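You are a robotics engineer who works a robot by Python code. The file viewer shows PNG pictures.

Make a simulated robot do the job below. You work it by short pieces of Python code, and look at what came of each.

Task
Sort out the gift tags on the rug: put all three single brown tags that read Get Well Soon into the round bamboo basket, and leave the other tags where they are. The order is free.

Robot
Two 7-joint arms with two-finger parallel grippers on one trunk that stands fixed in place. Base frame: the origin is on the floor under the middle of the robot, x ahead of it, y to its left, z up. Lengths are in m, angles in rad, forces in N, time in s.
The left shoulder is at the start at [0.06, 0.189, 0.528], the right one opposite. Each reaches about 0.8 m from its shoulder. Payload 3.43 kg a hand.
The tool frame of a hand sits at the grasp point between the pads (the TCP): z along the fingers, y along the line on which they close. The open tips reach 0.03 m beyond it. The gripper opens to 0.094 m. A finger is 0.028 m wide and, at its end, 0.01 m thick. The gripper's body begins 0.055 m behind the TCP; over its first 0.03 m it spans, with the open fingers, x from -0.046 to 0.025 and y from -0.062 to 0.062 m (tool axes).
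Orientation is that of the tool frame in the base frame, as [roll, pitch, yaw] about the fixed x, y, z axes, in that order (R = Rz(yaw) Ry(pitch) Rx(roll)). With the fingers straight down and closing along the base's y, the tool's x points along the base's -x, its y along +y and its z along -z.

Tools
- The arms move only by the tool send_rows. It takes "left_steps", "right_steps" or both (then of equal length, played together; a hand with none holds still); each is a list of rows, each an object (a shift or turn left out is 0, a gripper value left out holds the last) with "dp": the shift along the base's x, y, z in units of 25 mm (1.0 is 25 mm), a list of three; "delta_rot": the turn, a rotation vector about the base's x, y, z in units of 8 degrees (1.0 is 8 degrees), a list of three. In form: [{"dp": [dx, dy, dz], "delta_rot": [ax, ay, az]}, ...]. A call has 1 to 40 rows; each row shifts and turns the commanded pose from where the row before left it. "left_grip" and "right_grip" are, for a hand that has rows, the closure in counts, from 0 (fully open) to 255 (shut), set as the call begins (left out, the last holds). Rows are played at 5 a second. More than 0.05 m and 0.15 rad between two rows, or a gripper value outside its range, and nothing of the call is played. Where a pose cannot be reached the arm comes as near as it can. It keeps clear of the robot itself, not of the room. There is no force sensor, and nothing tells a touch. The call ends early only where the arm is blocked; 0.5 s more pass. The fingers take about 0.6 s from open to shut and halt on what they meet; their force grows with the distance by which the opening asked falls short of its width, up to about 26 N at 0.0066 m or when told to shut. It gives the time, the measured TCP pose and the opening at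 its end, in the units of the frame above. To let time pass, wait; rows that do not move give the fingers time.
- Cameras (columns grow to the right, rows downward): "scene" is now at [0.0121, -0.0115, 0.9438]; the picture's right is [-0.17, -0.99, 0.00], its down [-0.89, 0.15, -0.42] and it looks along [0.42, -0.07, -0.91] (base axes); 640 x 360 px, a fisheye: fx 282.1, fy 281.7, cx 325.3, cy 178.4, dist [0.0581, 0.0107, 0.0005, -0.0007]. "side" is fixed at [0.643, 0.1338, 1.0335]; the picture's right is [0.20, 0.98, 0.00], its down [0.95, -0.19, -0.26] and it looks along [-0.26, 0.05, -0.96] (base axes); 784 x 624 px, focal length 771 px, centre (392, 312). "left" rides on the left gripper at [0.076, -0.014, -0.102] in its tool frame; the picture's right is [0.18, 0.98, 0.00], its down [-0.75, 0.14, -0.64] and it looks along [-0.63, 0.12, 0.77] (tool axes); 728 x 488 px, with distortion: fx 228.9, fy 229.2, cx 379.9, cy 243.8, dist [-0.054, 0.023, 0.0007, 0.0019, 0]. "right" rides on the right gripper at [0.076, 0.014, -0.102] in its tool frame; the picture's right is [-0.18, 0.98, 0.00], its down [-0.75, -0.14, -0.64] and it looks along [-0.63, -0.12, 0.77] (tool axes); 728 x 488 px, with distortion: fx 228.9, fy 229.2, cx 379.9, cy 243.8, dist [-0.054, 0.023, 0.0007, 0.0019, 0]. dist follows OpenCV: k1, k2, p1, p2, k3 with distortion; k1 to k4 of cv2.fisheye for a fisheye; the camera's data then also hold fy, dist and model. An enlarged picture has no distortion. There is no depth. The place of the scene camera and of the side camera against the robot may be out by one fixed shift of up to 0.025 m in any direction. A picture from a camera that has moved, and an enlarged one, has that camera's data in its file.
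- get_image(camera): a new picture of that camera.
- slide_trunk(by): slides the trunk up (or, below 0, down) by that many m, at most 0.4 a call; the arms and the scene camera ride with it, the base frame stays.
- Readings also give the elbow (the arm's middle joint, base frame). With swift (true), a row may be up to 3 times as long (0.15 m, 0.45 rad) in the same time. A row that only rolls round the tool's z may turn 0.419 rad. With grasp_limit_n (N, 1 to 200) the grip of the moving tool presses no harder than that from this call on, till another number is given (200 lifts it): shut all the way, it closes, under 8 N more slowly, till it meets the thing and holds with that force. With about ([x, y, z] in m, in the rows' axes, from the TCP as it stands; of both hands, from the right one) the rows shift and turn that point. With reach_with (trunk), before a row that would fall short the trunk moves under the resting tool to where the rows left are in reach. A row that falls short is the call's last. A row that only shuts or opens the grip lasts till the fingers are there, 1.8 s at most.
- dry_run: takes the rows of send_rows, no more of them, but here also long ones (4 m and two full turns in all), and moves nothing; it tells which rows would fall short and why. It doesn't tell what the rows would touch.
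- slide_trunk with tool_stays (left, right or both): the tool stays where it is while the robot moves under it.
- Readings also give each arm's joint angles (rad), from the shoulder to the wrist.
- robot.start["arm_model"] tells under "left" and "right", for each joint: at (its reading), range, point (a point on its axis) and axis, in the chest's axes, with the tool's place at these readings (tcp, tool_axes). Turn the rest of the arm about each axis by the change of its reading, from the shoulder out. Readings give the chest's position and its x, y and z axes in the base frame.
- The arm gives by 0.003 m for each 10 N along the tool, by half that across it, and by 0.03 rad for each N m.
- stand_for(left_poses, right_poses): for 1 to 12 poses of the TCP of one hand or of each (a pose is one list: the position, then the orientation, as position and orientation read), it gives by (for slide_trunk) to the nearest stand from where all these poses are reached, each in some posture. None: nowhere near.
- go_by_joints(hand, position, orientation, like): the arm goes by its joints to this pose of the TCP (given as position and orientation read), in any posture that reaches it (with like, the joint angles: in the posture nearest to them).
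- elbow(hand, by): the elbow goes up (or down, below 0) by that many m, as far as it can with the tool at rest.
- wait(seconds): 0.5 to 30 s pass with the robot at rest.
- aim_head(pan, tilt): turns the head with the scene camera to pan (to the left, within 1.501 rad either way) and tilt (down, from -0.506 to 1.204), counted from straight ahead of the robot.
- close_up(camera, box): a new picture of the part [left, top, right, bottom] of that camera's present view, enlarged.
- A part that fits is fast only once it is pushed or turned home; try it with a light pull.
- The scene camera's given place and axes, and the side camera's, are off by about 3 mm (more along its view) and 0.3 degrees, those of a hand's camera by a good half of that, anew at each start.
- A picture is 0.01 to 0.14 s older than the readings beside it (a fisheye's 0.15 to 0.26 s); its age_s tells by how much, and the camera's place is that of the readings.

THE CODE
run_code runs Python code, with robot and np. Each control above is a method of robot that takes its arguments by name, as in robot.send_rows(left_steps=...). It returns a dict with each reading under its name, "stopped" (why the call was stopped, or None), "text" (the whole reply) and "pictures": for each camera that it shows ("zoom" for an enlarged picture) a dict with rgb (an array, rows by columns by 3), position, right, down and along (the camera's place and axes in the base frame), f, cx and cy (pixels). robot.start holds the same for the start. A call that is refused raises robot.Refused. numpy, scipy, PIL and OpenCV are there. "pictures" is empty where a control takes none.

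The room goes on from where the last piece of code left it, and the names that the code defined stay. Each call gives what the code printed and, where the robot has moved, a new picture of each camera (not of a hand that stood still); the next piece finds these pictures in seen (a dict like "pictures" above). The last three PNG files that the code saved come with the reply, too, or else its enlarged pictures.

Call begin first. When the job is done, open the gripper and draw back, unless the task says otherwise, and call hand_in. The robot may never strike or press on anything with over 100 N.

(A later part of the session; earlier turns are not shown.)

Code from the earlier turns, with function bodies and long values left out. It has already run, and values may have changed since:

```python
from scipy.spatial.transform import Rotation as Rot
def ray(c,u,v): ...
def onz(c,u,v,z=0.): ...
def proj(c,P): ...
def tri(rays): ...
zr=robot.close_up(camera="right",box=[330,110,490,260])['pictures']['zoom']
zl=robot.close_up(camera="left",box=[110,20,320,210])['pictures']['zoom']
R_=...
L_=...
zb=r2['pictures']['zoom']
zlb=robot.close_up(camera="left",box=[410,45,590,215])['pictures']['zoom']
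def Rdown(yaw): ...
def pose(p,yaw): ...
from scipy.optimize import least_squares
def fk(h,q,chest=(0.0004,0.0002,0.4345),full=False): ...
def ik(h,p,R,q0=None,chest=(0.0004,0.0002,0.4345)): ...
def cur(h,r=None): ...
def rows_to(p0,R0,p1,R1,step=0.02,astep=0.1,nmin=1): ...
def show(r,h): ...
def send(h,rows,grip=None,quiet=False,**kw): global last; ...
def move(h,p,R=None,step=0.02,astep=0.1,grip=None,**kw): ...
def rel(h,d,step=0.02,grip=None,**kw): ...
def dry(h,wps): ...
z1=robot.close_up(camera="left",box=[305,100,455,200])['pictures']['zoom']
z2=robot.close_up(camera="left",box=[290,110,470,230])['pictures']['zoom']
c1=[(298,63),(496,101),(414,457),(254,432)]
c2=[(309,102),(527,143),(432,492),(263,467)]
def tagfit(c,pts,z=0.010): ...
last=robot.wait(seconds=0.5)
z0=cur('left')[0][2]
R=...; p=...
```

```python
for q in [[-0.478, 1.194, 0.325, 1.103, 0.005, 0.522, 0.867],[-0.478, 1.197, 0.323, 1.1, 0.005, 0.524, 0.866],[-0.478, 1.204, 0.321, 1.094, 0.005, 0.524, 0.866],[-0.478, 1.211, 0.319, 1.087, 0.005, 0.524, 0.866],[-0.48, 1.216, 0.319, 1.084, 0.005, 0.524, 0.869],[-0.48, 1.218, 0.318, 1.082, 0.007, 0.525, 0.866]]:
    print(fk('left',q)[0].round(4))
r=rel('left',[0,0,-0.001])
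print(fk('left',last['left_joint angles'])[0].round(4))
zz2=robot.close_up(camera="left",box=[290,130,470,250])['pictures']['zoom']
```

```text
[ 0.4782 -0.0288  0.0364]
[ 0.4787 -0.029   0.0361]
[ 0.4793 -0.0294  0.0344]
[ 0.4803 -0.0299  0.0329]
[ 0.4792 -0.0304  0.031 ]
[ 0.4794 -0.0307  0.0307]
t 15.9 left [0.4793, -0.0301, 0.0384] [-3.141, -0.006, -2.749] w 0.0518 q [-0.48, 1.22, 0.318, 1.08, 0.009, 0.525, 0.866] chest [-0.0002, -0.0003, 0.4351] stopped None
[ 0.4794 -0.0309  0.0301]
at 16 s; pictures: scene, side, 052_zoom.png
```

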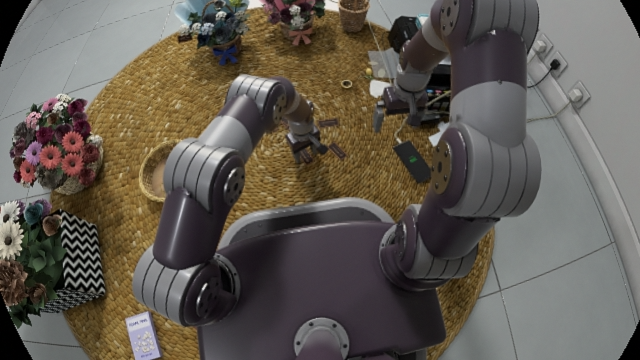

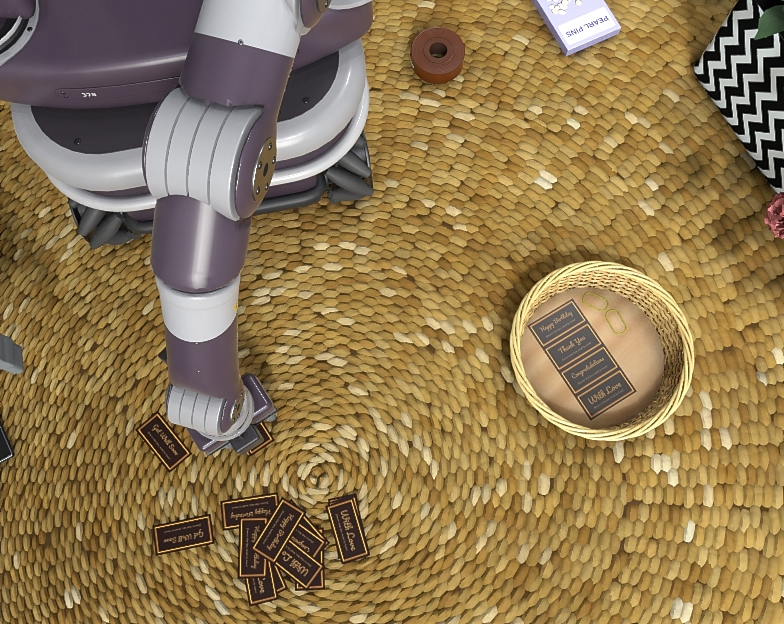

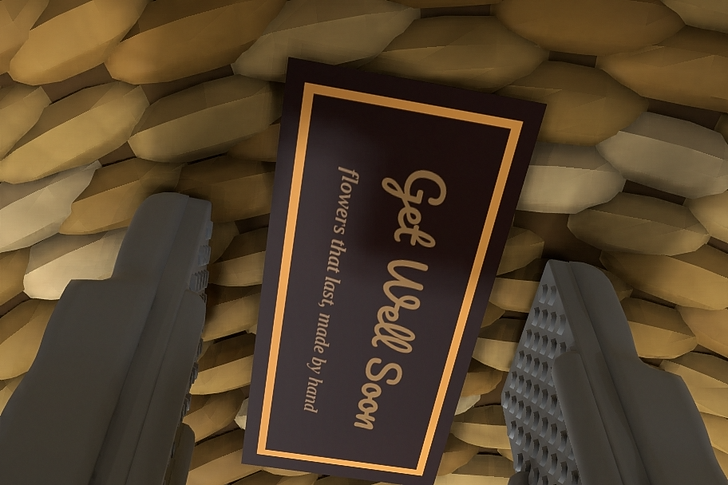

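```python
r=rel('left',[0,0,0.0005],quiet=True)
r=send('left',[{}]*6,grip=255,grasp_limit_n=9)
zz3=robot.close_up(camera="left",box=[290,130,470,250])['pictures']['zoom']
```

```text
t 19.3 left [0.4792, -0.0294, 0.0383] [-3.142, -0.001, -2.746] w 0.0247 q [-0.48, 1.215, 0.321, 1.086, 0.0, 0.518, 0.878] chest [-0.0001, -0.0003, 0.435] stopped None
at 19 s; pictures: scene, left, side, 056_zoom.png
```

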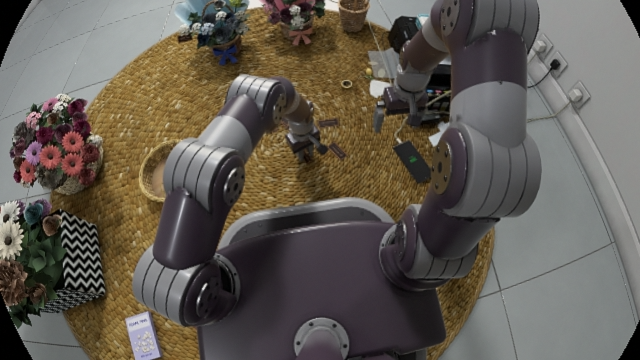

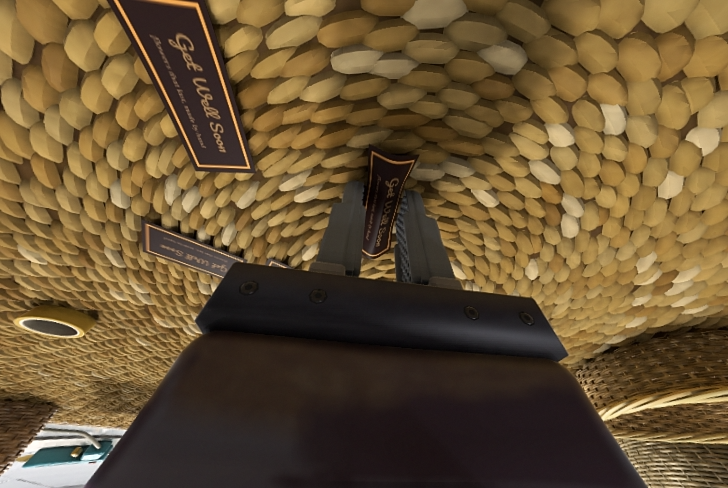

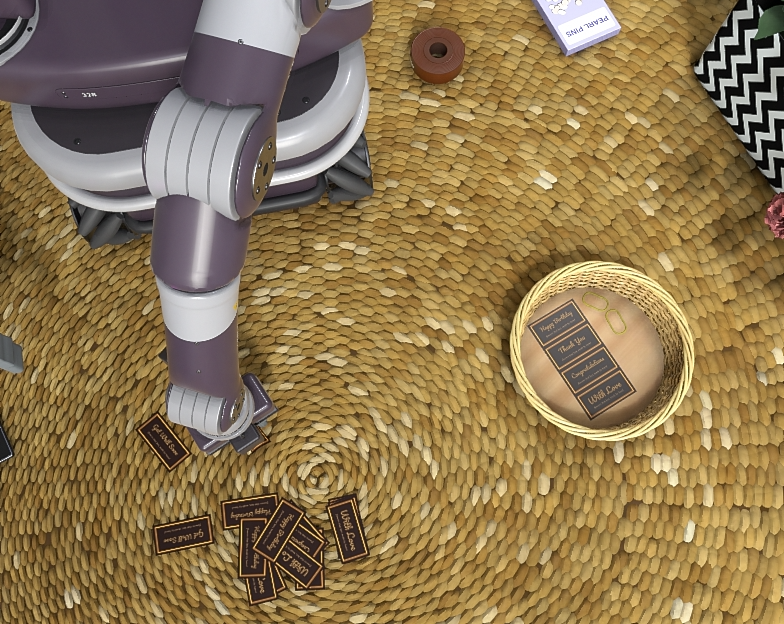

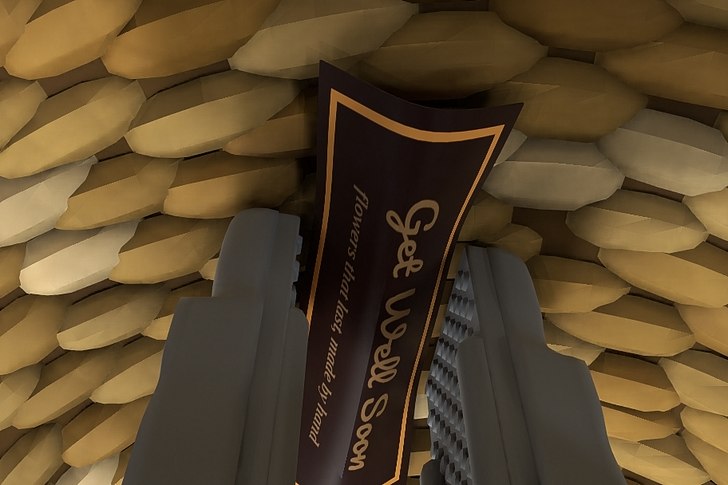

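```python
r=send('left',[{}]*4,grip=178)
zz3=robot.close_up(camera="left",box=[290,130,470,280])['pictures']['zoom']
r=rel('left',[0,0,0.008],step=0.002)
r=rel('left',[0,0,0.03],step=0.006)
zz3=robot.close_up(camera="left",box=[290,130,470,280])['pictures']['zoom']
```

```text
t 20.4 left [0.4792, -0.0304, 0.0387] [-3.142, -0.001, -2.746] w 0.0283 q [-0.48, 1.215, 0.321, 1.086, 0.0, 0.518, 0.878] chest [-0.0001, -0.0003, 0.435] stopped None
t 22.3 left [0.4778, -0.0295, 0.0431] [3.14, -0.001, -2.746] w 0.0283 q [-0.482, 1.196, 0.326, 1.101, -0.002, 0.52, 0.881] chest [0.0, -0.0003, 0.435] stopped None
t 23.6 left [0.4784, -0.0298, 0.074] [-3.142, -0.001, -2.746] w 0.0283 q [-0.482, 1.101, 0.335, 1.168, -0.002, 0.536, 0.88] chest [0.0, -0.0003, 0.435] stopped None
at 24 s; pictures: scene, left, side, 059_zoom.png, 062_zoom.png
```

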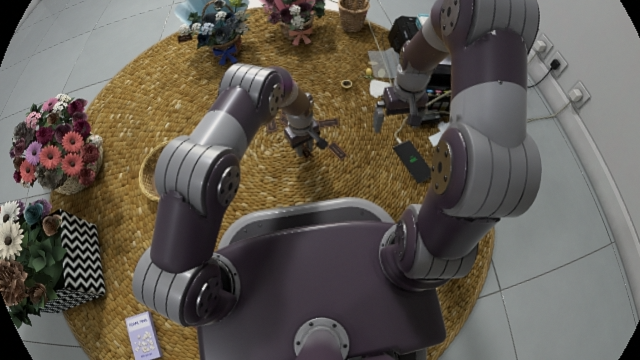

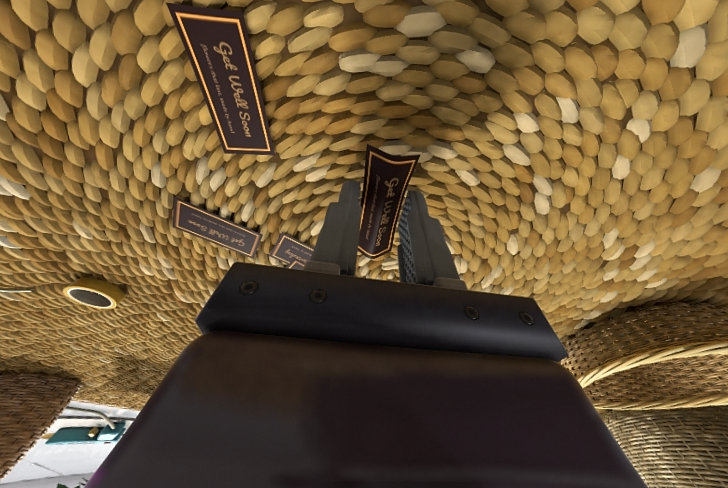

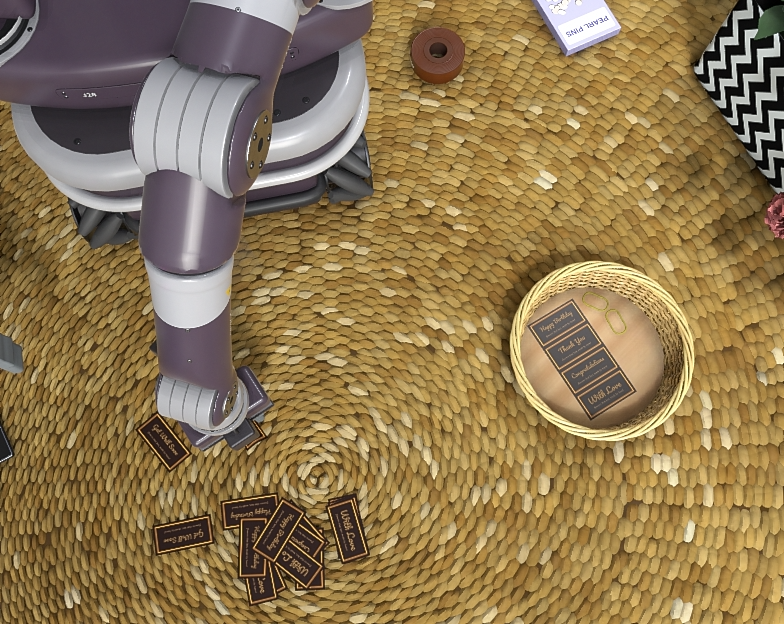

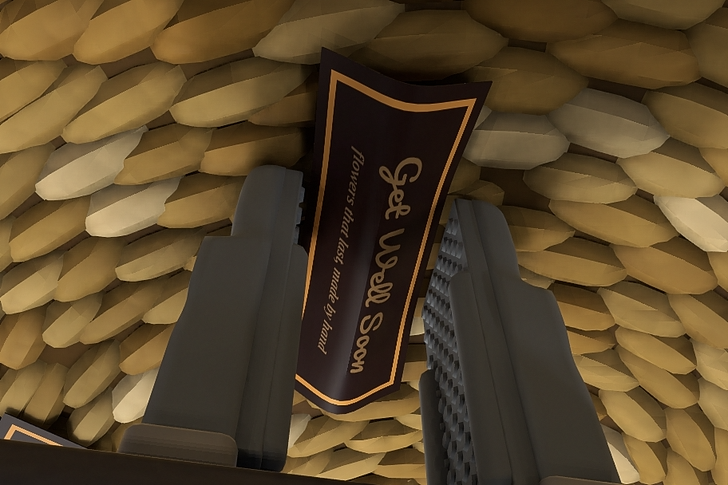

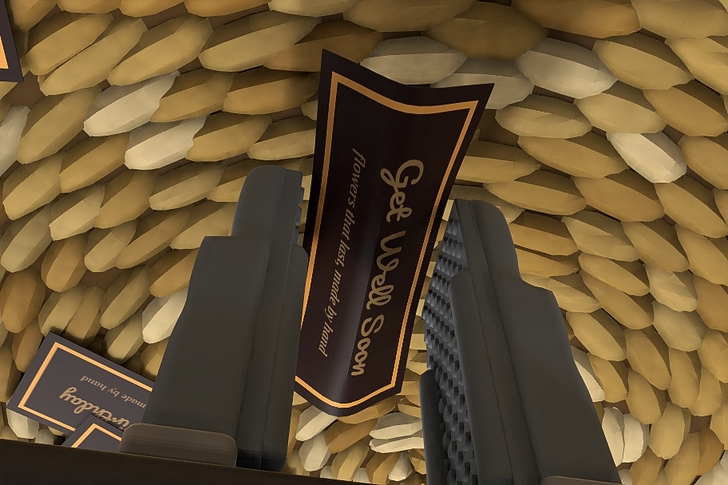

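```python
p,R=cur('left')
r=rel('left',[0,0,0.10],step=0.012)
r=move('left',[0.46,0.42,0.175],Rdown(np.radians(20)),step=0.015)
last=robot.wait(seconds=0.5); show(last,'left')
zk=robot.close_up(camera="left",box=[220,40,560,290])['pictures']['zoom']
for nm,uv in dict(s1=(312,159),s2=(501,434),s3=(363,521),s4=(175,240),b1=(378,167),b2=(440,228),fl_r=(582,330),fl_t=(365,125),fl_l=(158,300),fl_b=(400,548)).items():
    print(nm,onz(zb,*uv,0.013).round(3))
```

```text
t 25.9 left [0.4791, -0.0306, 0.1726] [3.14, -0.001, -2.746] w 0.0283 q [-0.482, 0.85, 0.316, 1.312, -0.002, 0.66, 0.88] chest [0.0, -0.0003, 0.435] stopped None
t 32.6 left [0.4608, 0.4205, 0.1762] [-3.134, -0.006, -2.798] w 0.0283 q [0.527, 0.806, 0.351, 1.34, 0.01, 0.648, -0.192] chest [-0.0001, 0.0003, 0.435] stopped None
t 33.1 left [0.4603, 0.4211, 0.1741] [-3.136, -0.005, -2.797] w 0.0283 q [0.527, 0.808, 0.351, 1.339, 0.007, 0.646, -0.188] chest [-0.0001, 0.0003, 0.435] stopped None
s1 [0.401 0.437 0.013]
s2 [0.542 0.487 0.013]
s3 [0.568 0.416 0.013]
s4 [0.426 0.365 0.013]
b1 [0.41  0.466 0.013]
b2 [0.444 0.486 0.013]
fl_r [0.503 0.537 0.013]
fl_t [0.39  0.465 0.013]
fl_l [0.452 0.351 0.013]
fl_b [0.582 0.429 0.013]
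at 33 s; pictures: scene, left, side, 067_zoom.png
```

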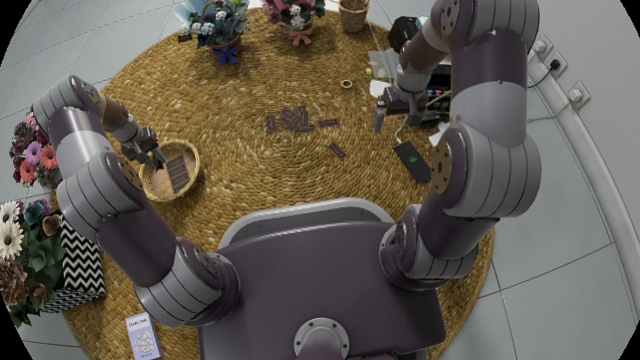

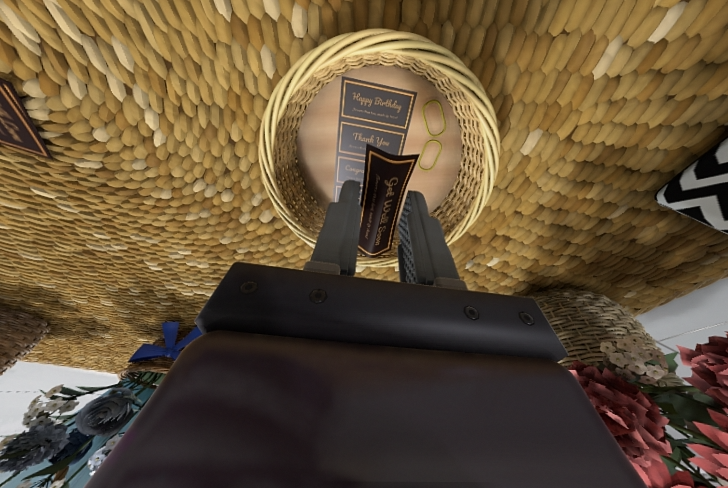

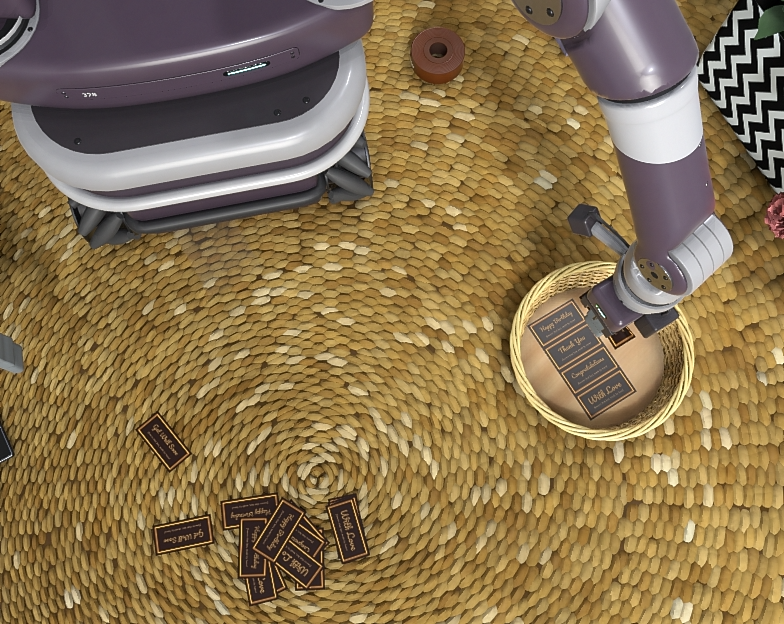

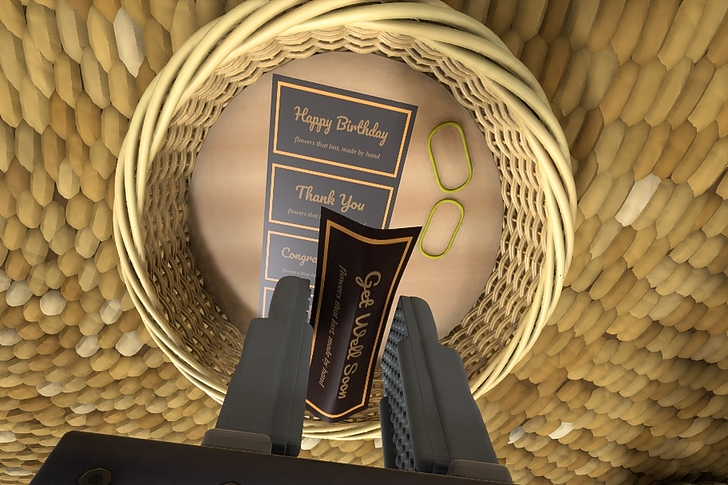

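```python
print(tri([ray(zk,418,105),ray(zlb,378,117)]))
print(tri([ray(zk,433,257),ray(zlb,400,244)]))
for z in (0.010,0.015,0.02):
    a=onz(zk,273,73,z);b=onz(zk,418,105,z);print(z,a.round(4),b.round(4),np.linalg.norm(a-b))
rimk=[(113,225),(130,130),(200,30),(500,40),(560,130),(577,215),(555,305),(160,355),(350,440),(490,392)]
rimb=[(124,300),(140,400),(220,520),(330,572),(440,581),(560,540),(640,450),(671,330),(640,215),(540,100),(400,48),(300,62)]
riml=[(159,300),(180,210),(260,110),(400,42),(500,60),(560,140),(560,240),(500,350),(400,425),(300,454),(200,415)]
def res(x,sets):
    return np.concatenate([[np.linalg.norm(onz(c,*p,x[3])[:2]-x[:2])-x[2] for p in pts] for c,pts in sets])
s=least_squares(res,[0.48,0.44,0.11,0.07],args=([(zk,rimk),(zlb,riml)],));print(s.x.round(4),np.abs(s.fun).max())
s=least_squares(res,[0.48,0.44,0.11,0.07],args=([(zk,rimk),(zlb,riml),(zb,rimb)],));print(s.x.round(4),np.abs(s.fun).max())
for uv in [(450,157),(442,228),(189,200),(503,200),(350,52)]: print(onz(zk,*uv,0.014).round(3))
```

```text
(array([0.39741982, 0.42403414, 0.01650115]), [np.float64(0.00018164787999923841), np.float64(0.00018164787999917333)])
(array([4.59769244e-01, 4.84586064e-01, 3.97243467e-04]), [np.float64(0.0007055160559961065), np.float64(0.0007055160559961906)])
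0.01 [0.4235 0.3548 0.01  ] [0.3977 0.4251 0.01  ] 0.07488712242530983
0.015 [0.4229 0.3553 0.015 ] [0.3976 0.4243 0.015 ] 0.0734899746188675
0.02 [0.4224 0.3558 0.02  ] [0.3975 0.4235 0.02  ] 0.0720928268124251
[0.4787 0.4285 0.1148 0.0684] 0.002643471842144085
[0.4826 0.4352 0.1192 0.0585] 0.0077260537131218915
[0.408 0.454 0.014]
[0.44  0.474 0.014]
[0.502 0.337 0.014]
[0.41  0.494 0.014]
[0.397 0.384 0.014]
at 33 s; pictures: none, as the robot has not moved
```

```python
r=move('left',[0.488,0.462,0.13],Rdown(np.radians(20)),step=0.012)
p,R=cur('left')
r=rel('left',[0,0,0.052-p[2]],step=0.008)
last=robot.wait(seconds=0.5); show(last,'left')
zk2=robot.close_up(camera="left",box=[250,80,510,280])['pictures']['zoom']
```

```text
t 34.7 left [0.4887, 0.4607, 0.1327] [3.137, 0.005, -2.789] w 0.0283 q [0.565, 1.059, 0.269, 1.084, -0.003, 0.724, -0.209] chest [0.0, 0.0004, 0.435] stopped None
t 37.3 left [0.4881, 0.458, 0.0523] [3.137, 0.005, -2.789] w 0.0283 q [0.562, 1.278, 0.265, 0.941, -0.003, 0.654, -0.206] chest [0.0, 0.0004, 0.435] stopped None
t 37.8 left [0.4881, 0.4579, 0.0525] [3.137, 0.005, -2.789] w 0.0283 q [0.562, 1.276, 0.265, 0.942, -0.003, 0.653, -0.206] chest [0.0, 0.0004, 0.435] stopped None
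at 38 s; pictures: scene, left, side, 072_zoom.png
```

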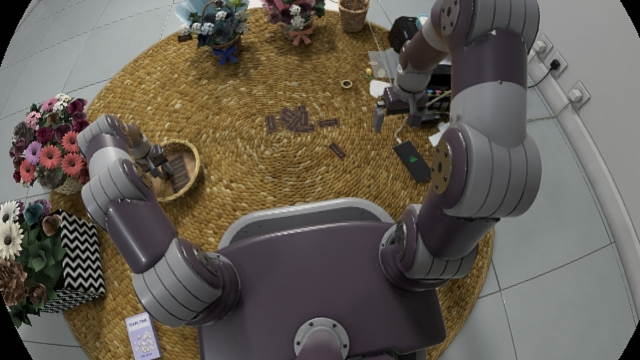

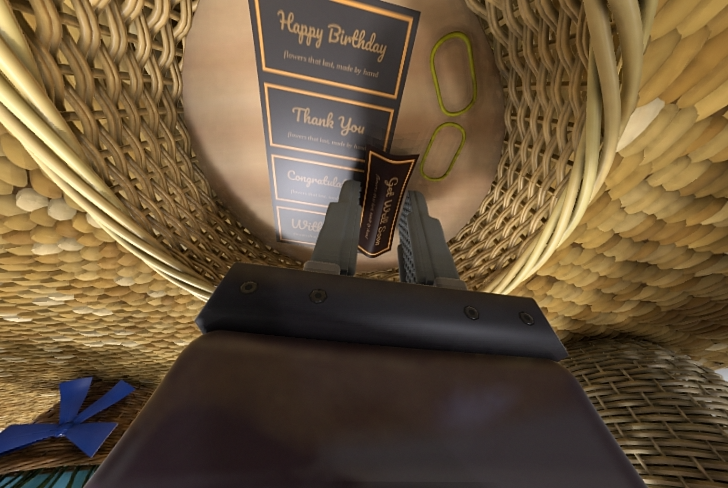

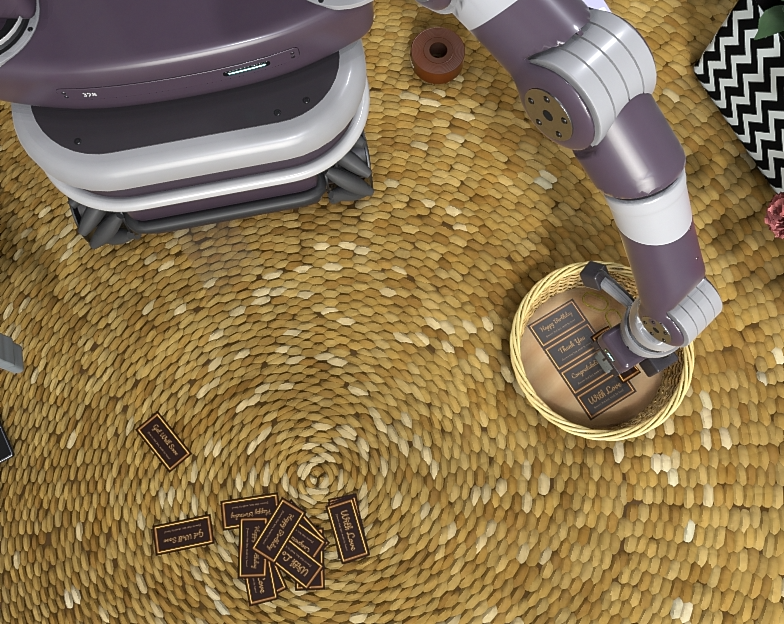

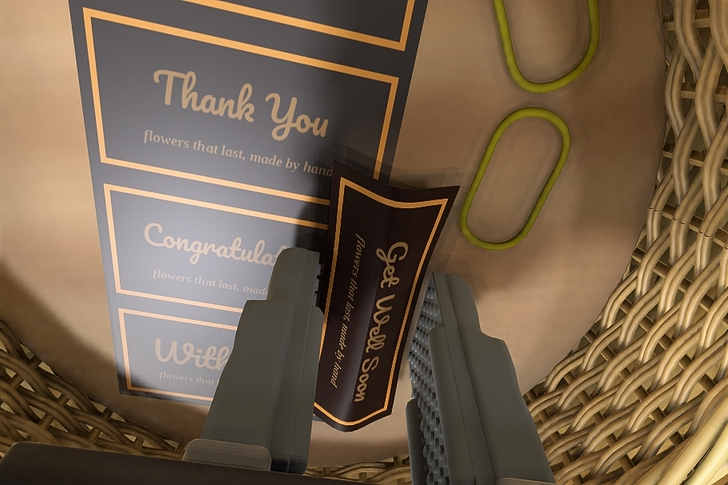

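```python
for z in (0.010,0.013,0.016):
    a=onz(zk2,72,0,z);b=onz(zk2,119,393,z);c=onz(zk2,410,85,z);d=(b-a)/np.linalg.norm(b-a)
    print(z,np.linalg.norm(np.cross(c-a,d)))
r=rel('left',[0,0,-0.006],step=0.003)
for g in (165,150,135,115):
    r=send('left',[{}]*2,grip=g,quiet=True)
show(last,'left')
zk3=robot.close_up(camera="left",box=[250,80,510,280])['pictures']['zoom']
r=rel('left',[0,0,0.02],step=0.005)
r=rel('left',[0,0,0.10],step=0.015)
```

```text
0.01 0.07558147792954724
0.013 0.07401339747457732
0.016 0.07244531701960748
t 38.4 left [0.4886, 0.4577, 0.0464] [3.137, 0.005, -2.789] w 0.0283 q [0.56, 1.299, 0.26, 0.923, -0.003, 0.653, -0.206] chest [0.0, 0.0004, 0.435] stopped None
t 41.6 left [0.4893, 0.458, 0.0471] [3.137, -0.001, -2.79] w 0.0514 q [0.56, 1.302, 0.257, 0.918, -0.003, 0.661, -0.206] chest [0.0, 0.0004, 0.435] stopped None
t 42.8 left [0.4866, 0.4602, 0.0661] [3.137, -0.001, -2.79] w 0.0514 q [0.565, 1.236, 0.271, 0.969, -0.003, 0.667, -0.209] chest [0.0, 0.0004, 0.435] stopped None
t 44.6 left [0.4884, 0.4596, 0.1647] [3.137, -0.001, -2.79] w 0.0514 q [0.564, 0.981, 0.269, 1.121, -0.003, 0.77, -0.209] chest [0.0, 0.0003, 0.435] stopped None
at 45 s; pictures: scene, left, side, 079_zoom.png
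```

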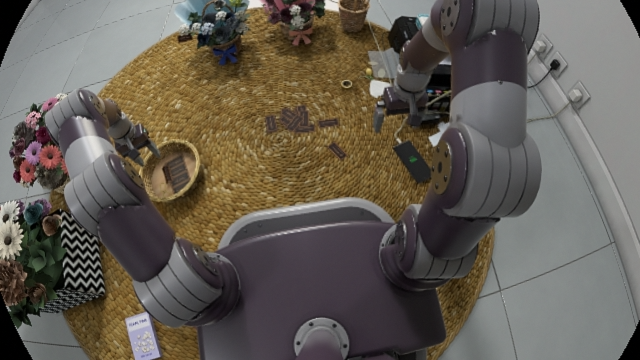

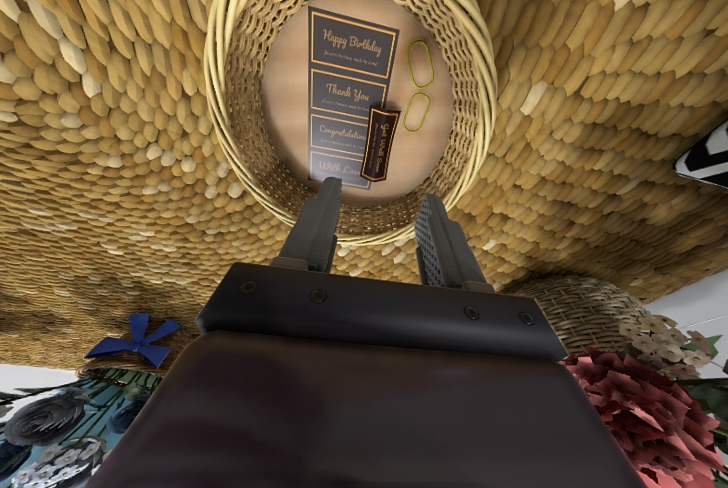

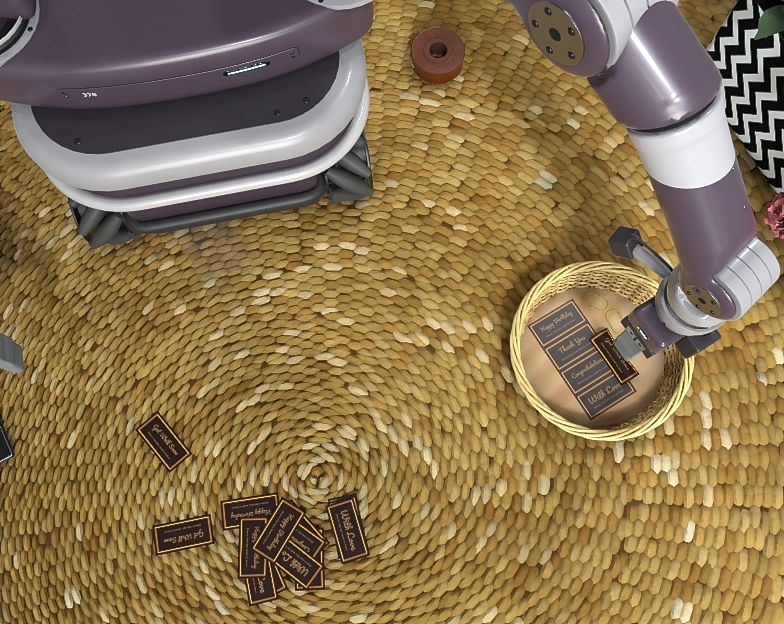

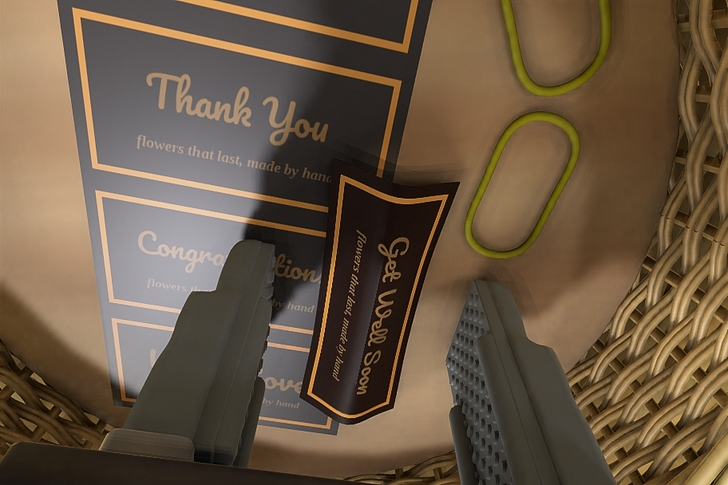

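```python
yA=np.radians(30.6)
r=move('left',[0.479,-0.139,0.16],Rdown(yA),step=0.025)
r=move('left',[0.479,-0.139,0.062],Rdown(yA),step=0.012)
last=robot.wait(seconds=0.5); show(last,'left')
za=robot.close_up(camera="left",box=[280,115,490,255])['pictures']['zoom']
```

```text
t 49.8 left [0.4775, -0.137, 0.1614] [-3.137, -0.005, -2.616] w 0.0514 q [-0.661, 1.072, 0.23, 0.99, 0.009, 0.845, 1.182] chest [0.0, -0.0004, 0.435] stopped None
t 52.1 left [0.4797, -0.1394, 0.0633] [3.138, 0.008, -2.598] w 0.0514 q [-0.667, 1.37, 0.194, 0.778, -0.014, 0.798, 1.222] chest [0.0, -0.0004, 0.435] stopped None
t 52.6 left [0.4798, -0.1394, 0.0634] [3.14, 0.01, -2.598] w 0.0514 q [-0.667, 1.368, 0.194, 0.78, -0.014, 0.796, 1.222] chest [0.0, -0.0004, 0.435] stopped None
at 53 s; pictures: scene, left, side, 086_zoom.png
```

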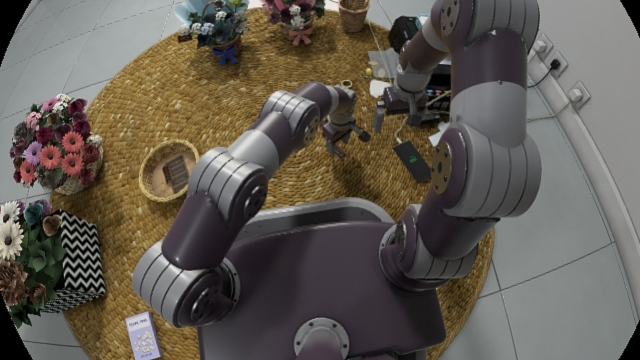

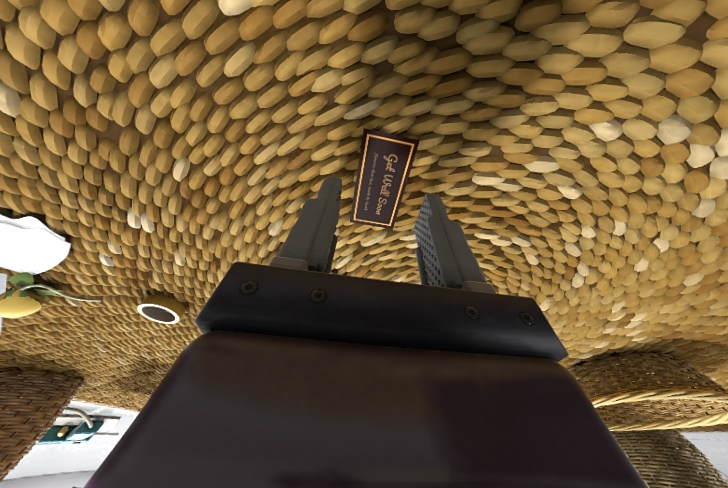

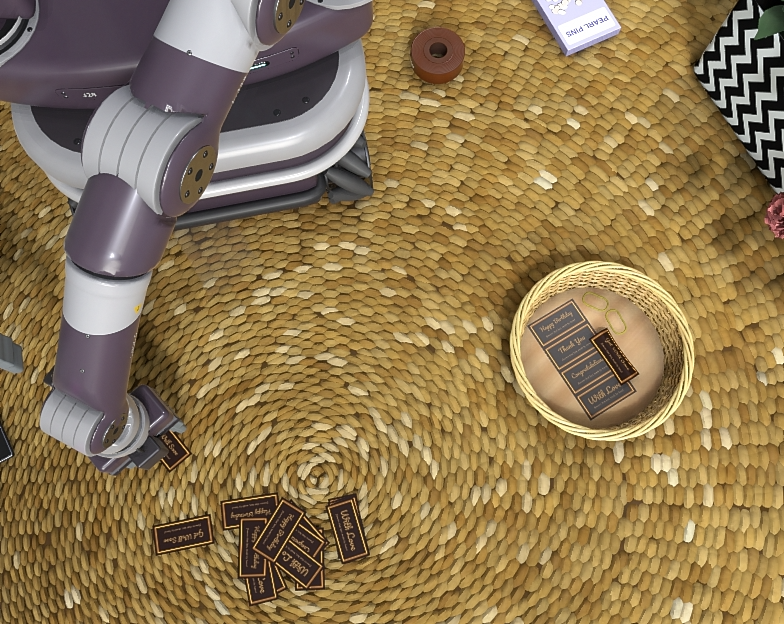

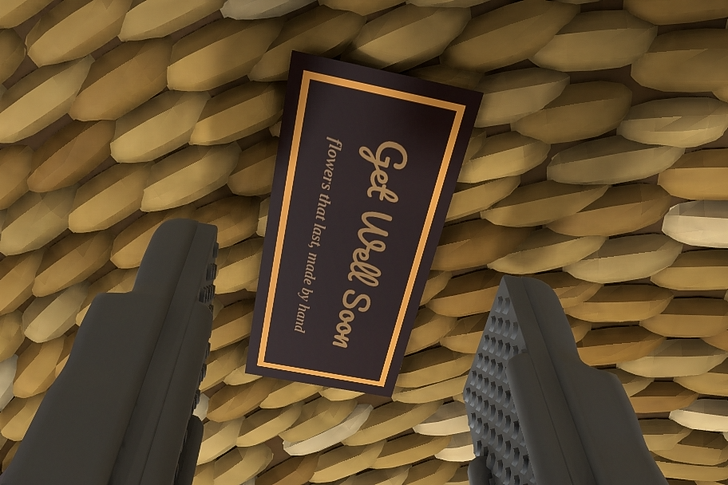

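```python
cA,aA=tagfit(za,[(292,50),(483,93),(391,397),(245,372)],0.0085)
p,R=cur('left')
ty=R.apply([0,1,0]);tx=R.apply([1,0,0])
print('in tool', (cA-p)@tx,(cA-p)@ty)
tgt=cA+0.002*ty; tgt[2]=0.044
Rt=Rdown(aA)
Rh=Rot.from_rotvec(0.7*(Rt*R.inv()).as_rotvec())*R
r=move('left',tgt,Rh,step=0.005)
last=robot.wait(seconds=0.5); show(last,'left')
def touch(h,n=8,d=0.0012,thr=0.002):
    z0=cur(h)[0][2]
    for i in range(1,n+1):
        rel(h,[0,0,-d],quiet=True)
        p,R=cur(h); lag=p[2]-(z0-d*i)
        print(i,p,last[h+'_orientation'],'lag',round(lag,4),'fkz',fk(h,last[h+'_joint angles'])[0][2].round(4))
        if lag>thr and p[2]<0.0400: break
touch('left',n=7)
zz=robot.close_up(camera="left",box=[280,125,490,265])['pictures']['zoom']
```

```text
centre [ 0.4788 -0.1403  0.0085] sides [0.0374 0.0749 0.0374 0.0747] ang 30.2
in tool 0.0018662116377797776 -0.0003130920900795691
t 53.8 left [0.4801, -0.1369, 0.0437] [3.135, 0.001, -2.613] w 0.0514 q [-0.663, 1.438, 0.176, 0.73, -0.003, 0.801, 1.196] chest [0.0, -0.0004, 0.435] stopped None
t 54.3 left [0.48, -0.1369, 0.0436] [3.137, 0.0, -2.612] w 0.0514 q [-0.663, 1.438, 0.176, 0.73, -0.005, 0.799, 1.196] chest [0.0, -0.0004, 0.435] stopped None
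1 [ 0.4799 -0.1372  0.0419] [3.135, 0.0, -2.612] lag -0.0005 fkz 0.0352
2 [ 0.4784 -0.1377  0.0409] [3.135, 0.0, -2.612] lag -0.0003 fkz 0.0339
3 [ 0.4798 -0.1374  0.0414] [3.135, 0.0, -2.612] lag 0.0014 fkz 0.0335
4 [ 0.4799 -0.1375  0.0381] [3.135, 0.002, -2.612] lag -0.0007 fkz 0.0316
5 [ 0.4791 -0.137   0.0376] [3.137, 0.0, -2.612] lag 0.0 fkz 0.0305
6 [ 0.4792 -0.1371  0.0375] [3.139, 0.0, -2.612] lag 0.0011 fkz 0.0297
7 [ 0.4793 -0.1373  0.0375] [3.141, -0.001, -2.613] lag 0.0023 fkz 0.0305
at 58 s; pictures: scene, left, side, 097_zoom.png
```

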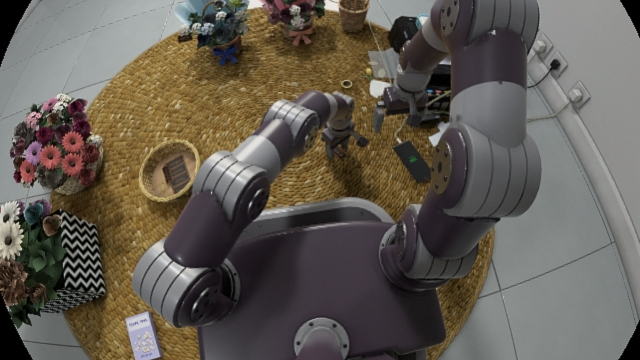

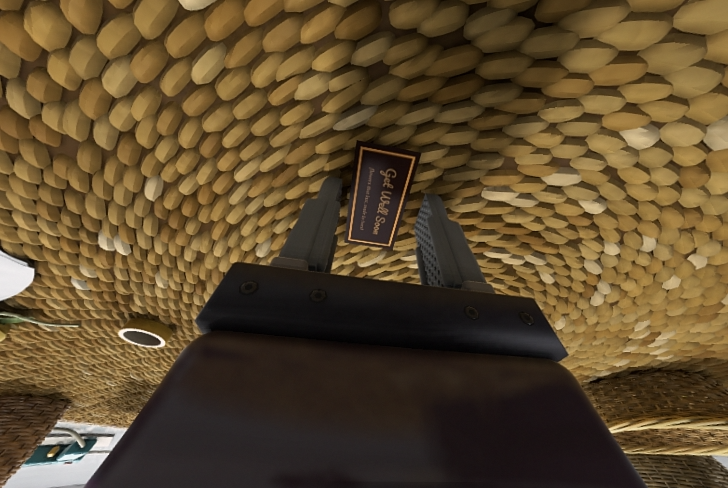

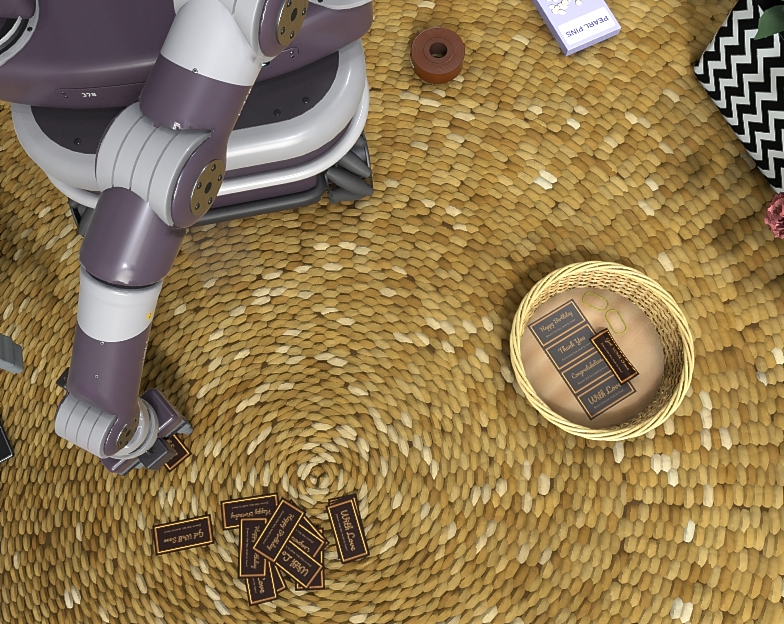

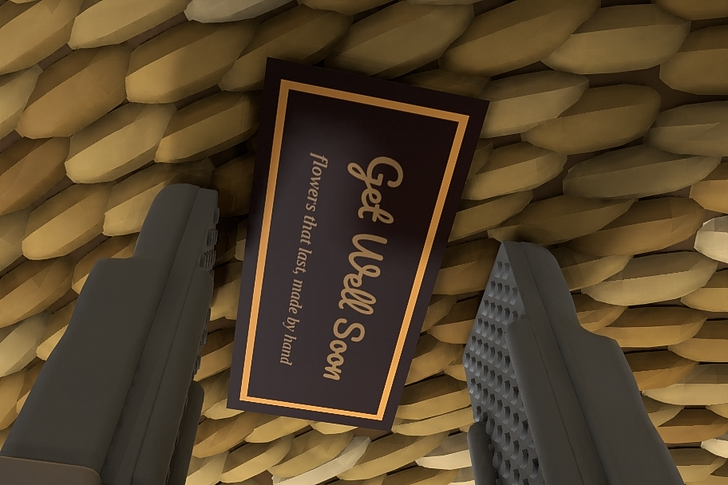

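```python
r=send('left',[{}]*4,grip=145)
r=send('left',[{}]*5,grip=160)
zz=robot.close_up(camera="left",box=[280,125,490,265])['pictures']['zoom']
```

```text
t 59.6 left [0.4799, -0.1381, 0.0379] [-3.138, 0.002, -2.615] w 0.0403 q [-0.661, 1.461, 0.173, 0.714, 0.0, 0.792, 1.19] chest [-0.0003, -0.0004, 0.435] stopped None
t 61.0 left [0.4799, -0.1381, 0.0379] [-3.14, 0.001, -2.615] w 0.0366 q [-0.661, 1.463, 0.171, 0.71, 0.0, 0.796, 1.189] chest [-0.0003, -0.0004, 0.435] stopped None
at 61 s; pictures: scene, left, side, 101_zoom.png
```

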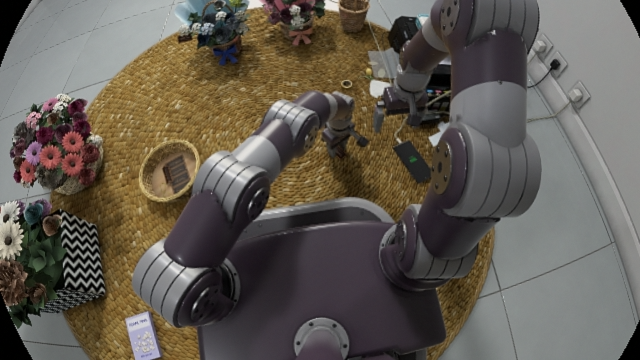

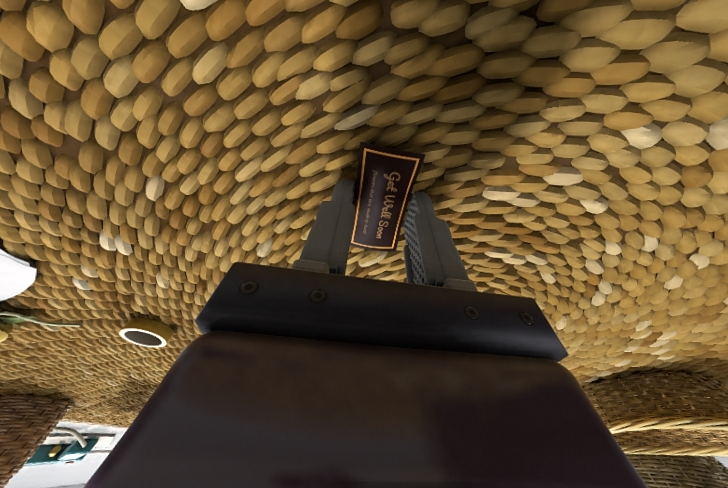

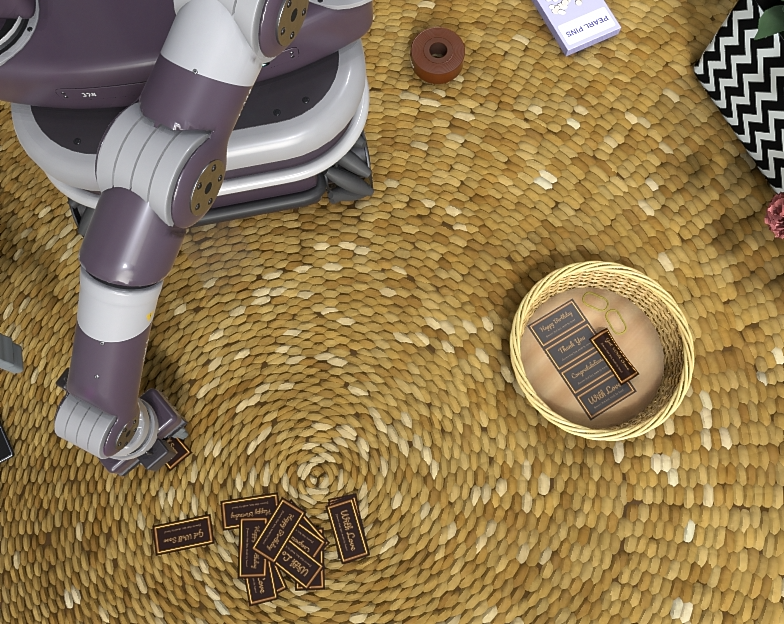

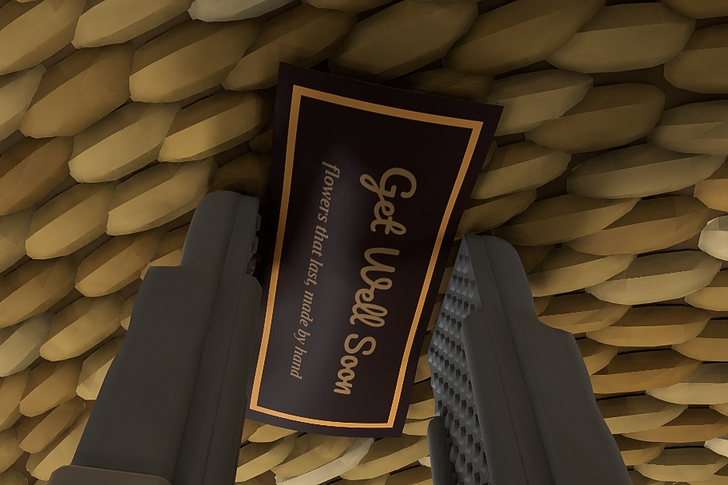

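```python
r=rel('left',[0,0,0.008],step=0.002)
r=rel('left',[0,0,0.02],step=0.005)
last=robot.wait(seconds=1.0); show(last,'left')
zz=robot.close_up(camera="left",box=[280,125,490,265])['pictures']['zoom']
```

```text
t 62.1 left [0.4759, -0.1379, 0.0437] [3.14, 0.001, -2.615] w 0.0364 q [-0.663, 1.429, 0.185, 0.738, 0.0, 0.787, 1.192] chest [0.0, -0.0004, 0.435] stopped None
t 63.4 left [0.4776, -0.1381, 0.0629] [3.141, 0.001, -2.615] w 0.0364 q [-0.663, 1.356, 0.206, 0.794, 0.0, 0.784, 1.19] chest [0.0, -0.0004, 0.435] stopped None
t 64.4 left [0.4776, -0.1381, 0.0627] [3.14, 0.001, -2.615] w 0.0364 q [-0.663, 1.356, 0.206, 0.792, 0.0, 0.785, 1.19] chest [0.0, -0.0004, 0.435] stopped None
at 64 s; pictures: scene, left, side, 106_zoom.png
```

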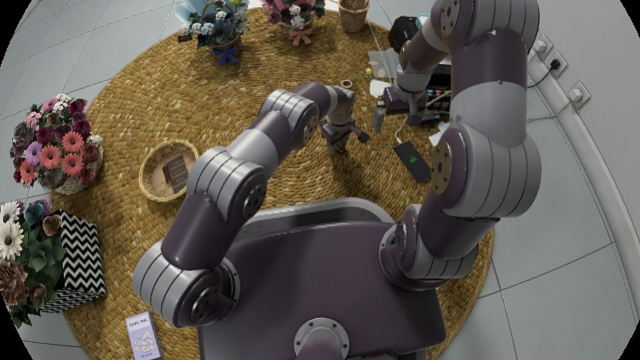

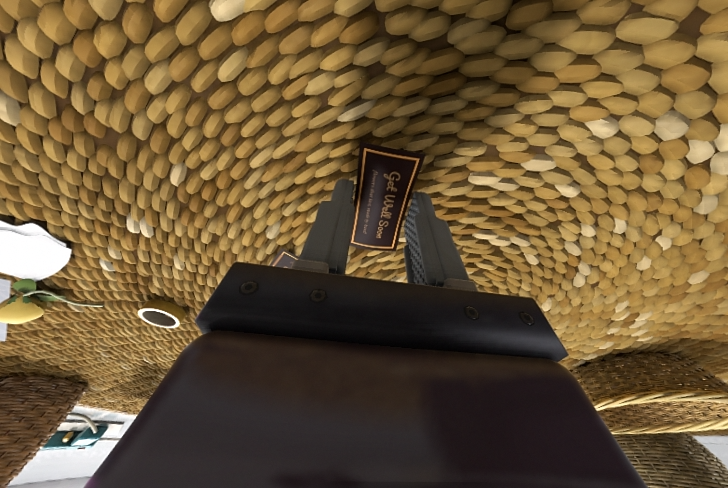

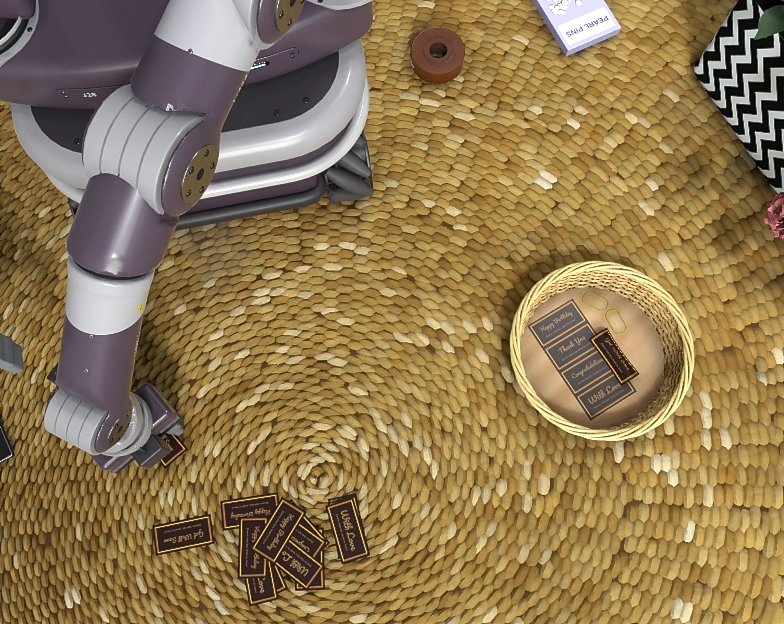

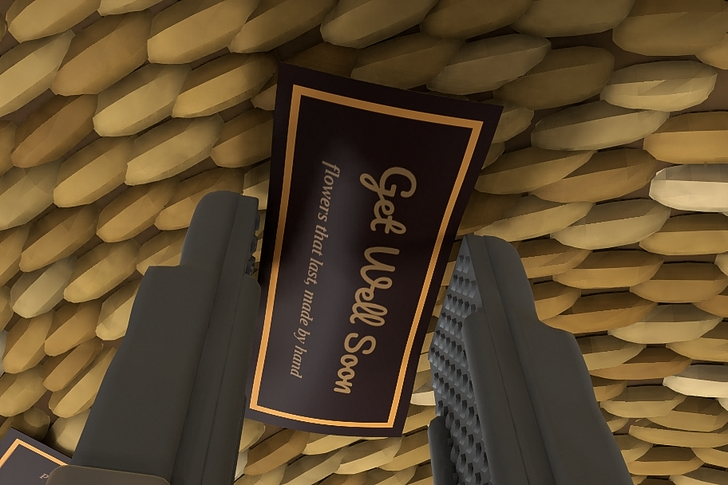

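```python
y20=np.radians(20)
r=move('left',[0.45,0.0,0.07],Rdown(y20),step=0.012)
r=rel('left',[0,0.15,0.02],step=0.012)
r=rel('left',[0.02,0.07,0.05],step=0.012)
if last['left_gripper_width']>0.0355:
    r=move('left',[0.493,0.391,0.135],Rdown(y20),step=0.012)
    last=robot.wait(seconds=0.5); show(last,'left')
    p,R=cur('left')
    r=rel('left',[0.493-p[0],0.391-p[1],0.052-p[2]],step=0.008)
zk2=robot.close_up(camera="left",box=[250,80,510,280])['pictures']['zoom']
```

```text
t 67.1 left [0.4505, -0.001, 0.0706] [-3.141, 0.002, -2.79] w 0.0364 q [-0.452, 0.99, 0.449, 1.295, -0.005, 0.405, 0.808] chest [0.0008, -0.0003, 0.4371] stopped None
t 70.1 left [0.4505, 0.1496, 0.0899] [-3.141, 0.002, -2.789] w 0.0364 q [-0.101, 0.822, 0.536, 1.482, -0.003, 0.3, 0.457] chest [0.0008, -0.0001, 0.4371] stopped None
t 72.2 left [0.4704, 0.2189, 0.139] [3.14, 0.002, -2.789] w 0.0364 q [0.075, 0.731, 0.483, 1.499, -0.002, 0.424, 0.279] chest [0.0008, 0.0, 0.4371] stopped None
t 75.5 left [0.4944, 0.3938, 0.1337] [-3.141, 0.001, -2.789] w 0.0364 q [0.442, 0.953, 0.347, 1.208, 0.0, 0.63, -0.089] chest [0.0009, -0.0003, 0.4382] stopped None
t 76.0 left [0.4943, 0.3934, 0.1336] [3.14, 0.002, -2.789] w 0.0364 q [0.44, 0.951, 0.349, 1.21, -0.002, 0.628, -0.087] chest [0.0009, -0.0003, 0.4382] stopped None
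t 78.6 left [0.4918, 0.3899, 0.0537] [3.14, 0.002, -2.789] w 0.0364 q [0.436, 1.166, 0.356, 1.073, -0.002, 0.543, -0.082] chest [0.0009, -0.0003, 0.4382] stopped None
at 79 s; pictures: scene, left, side, 114_zoom.png
```

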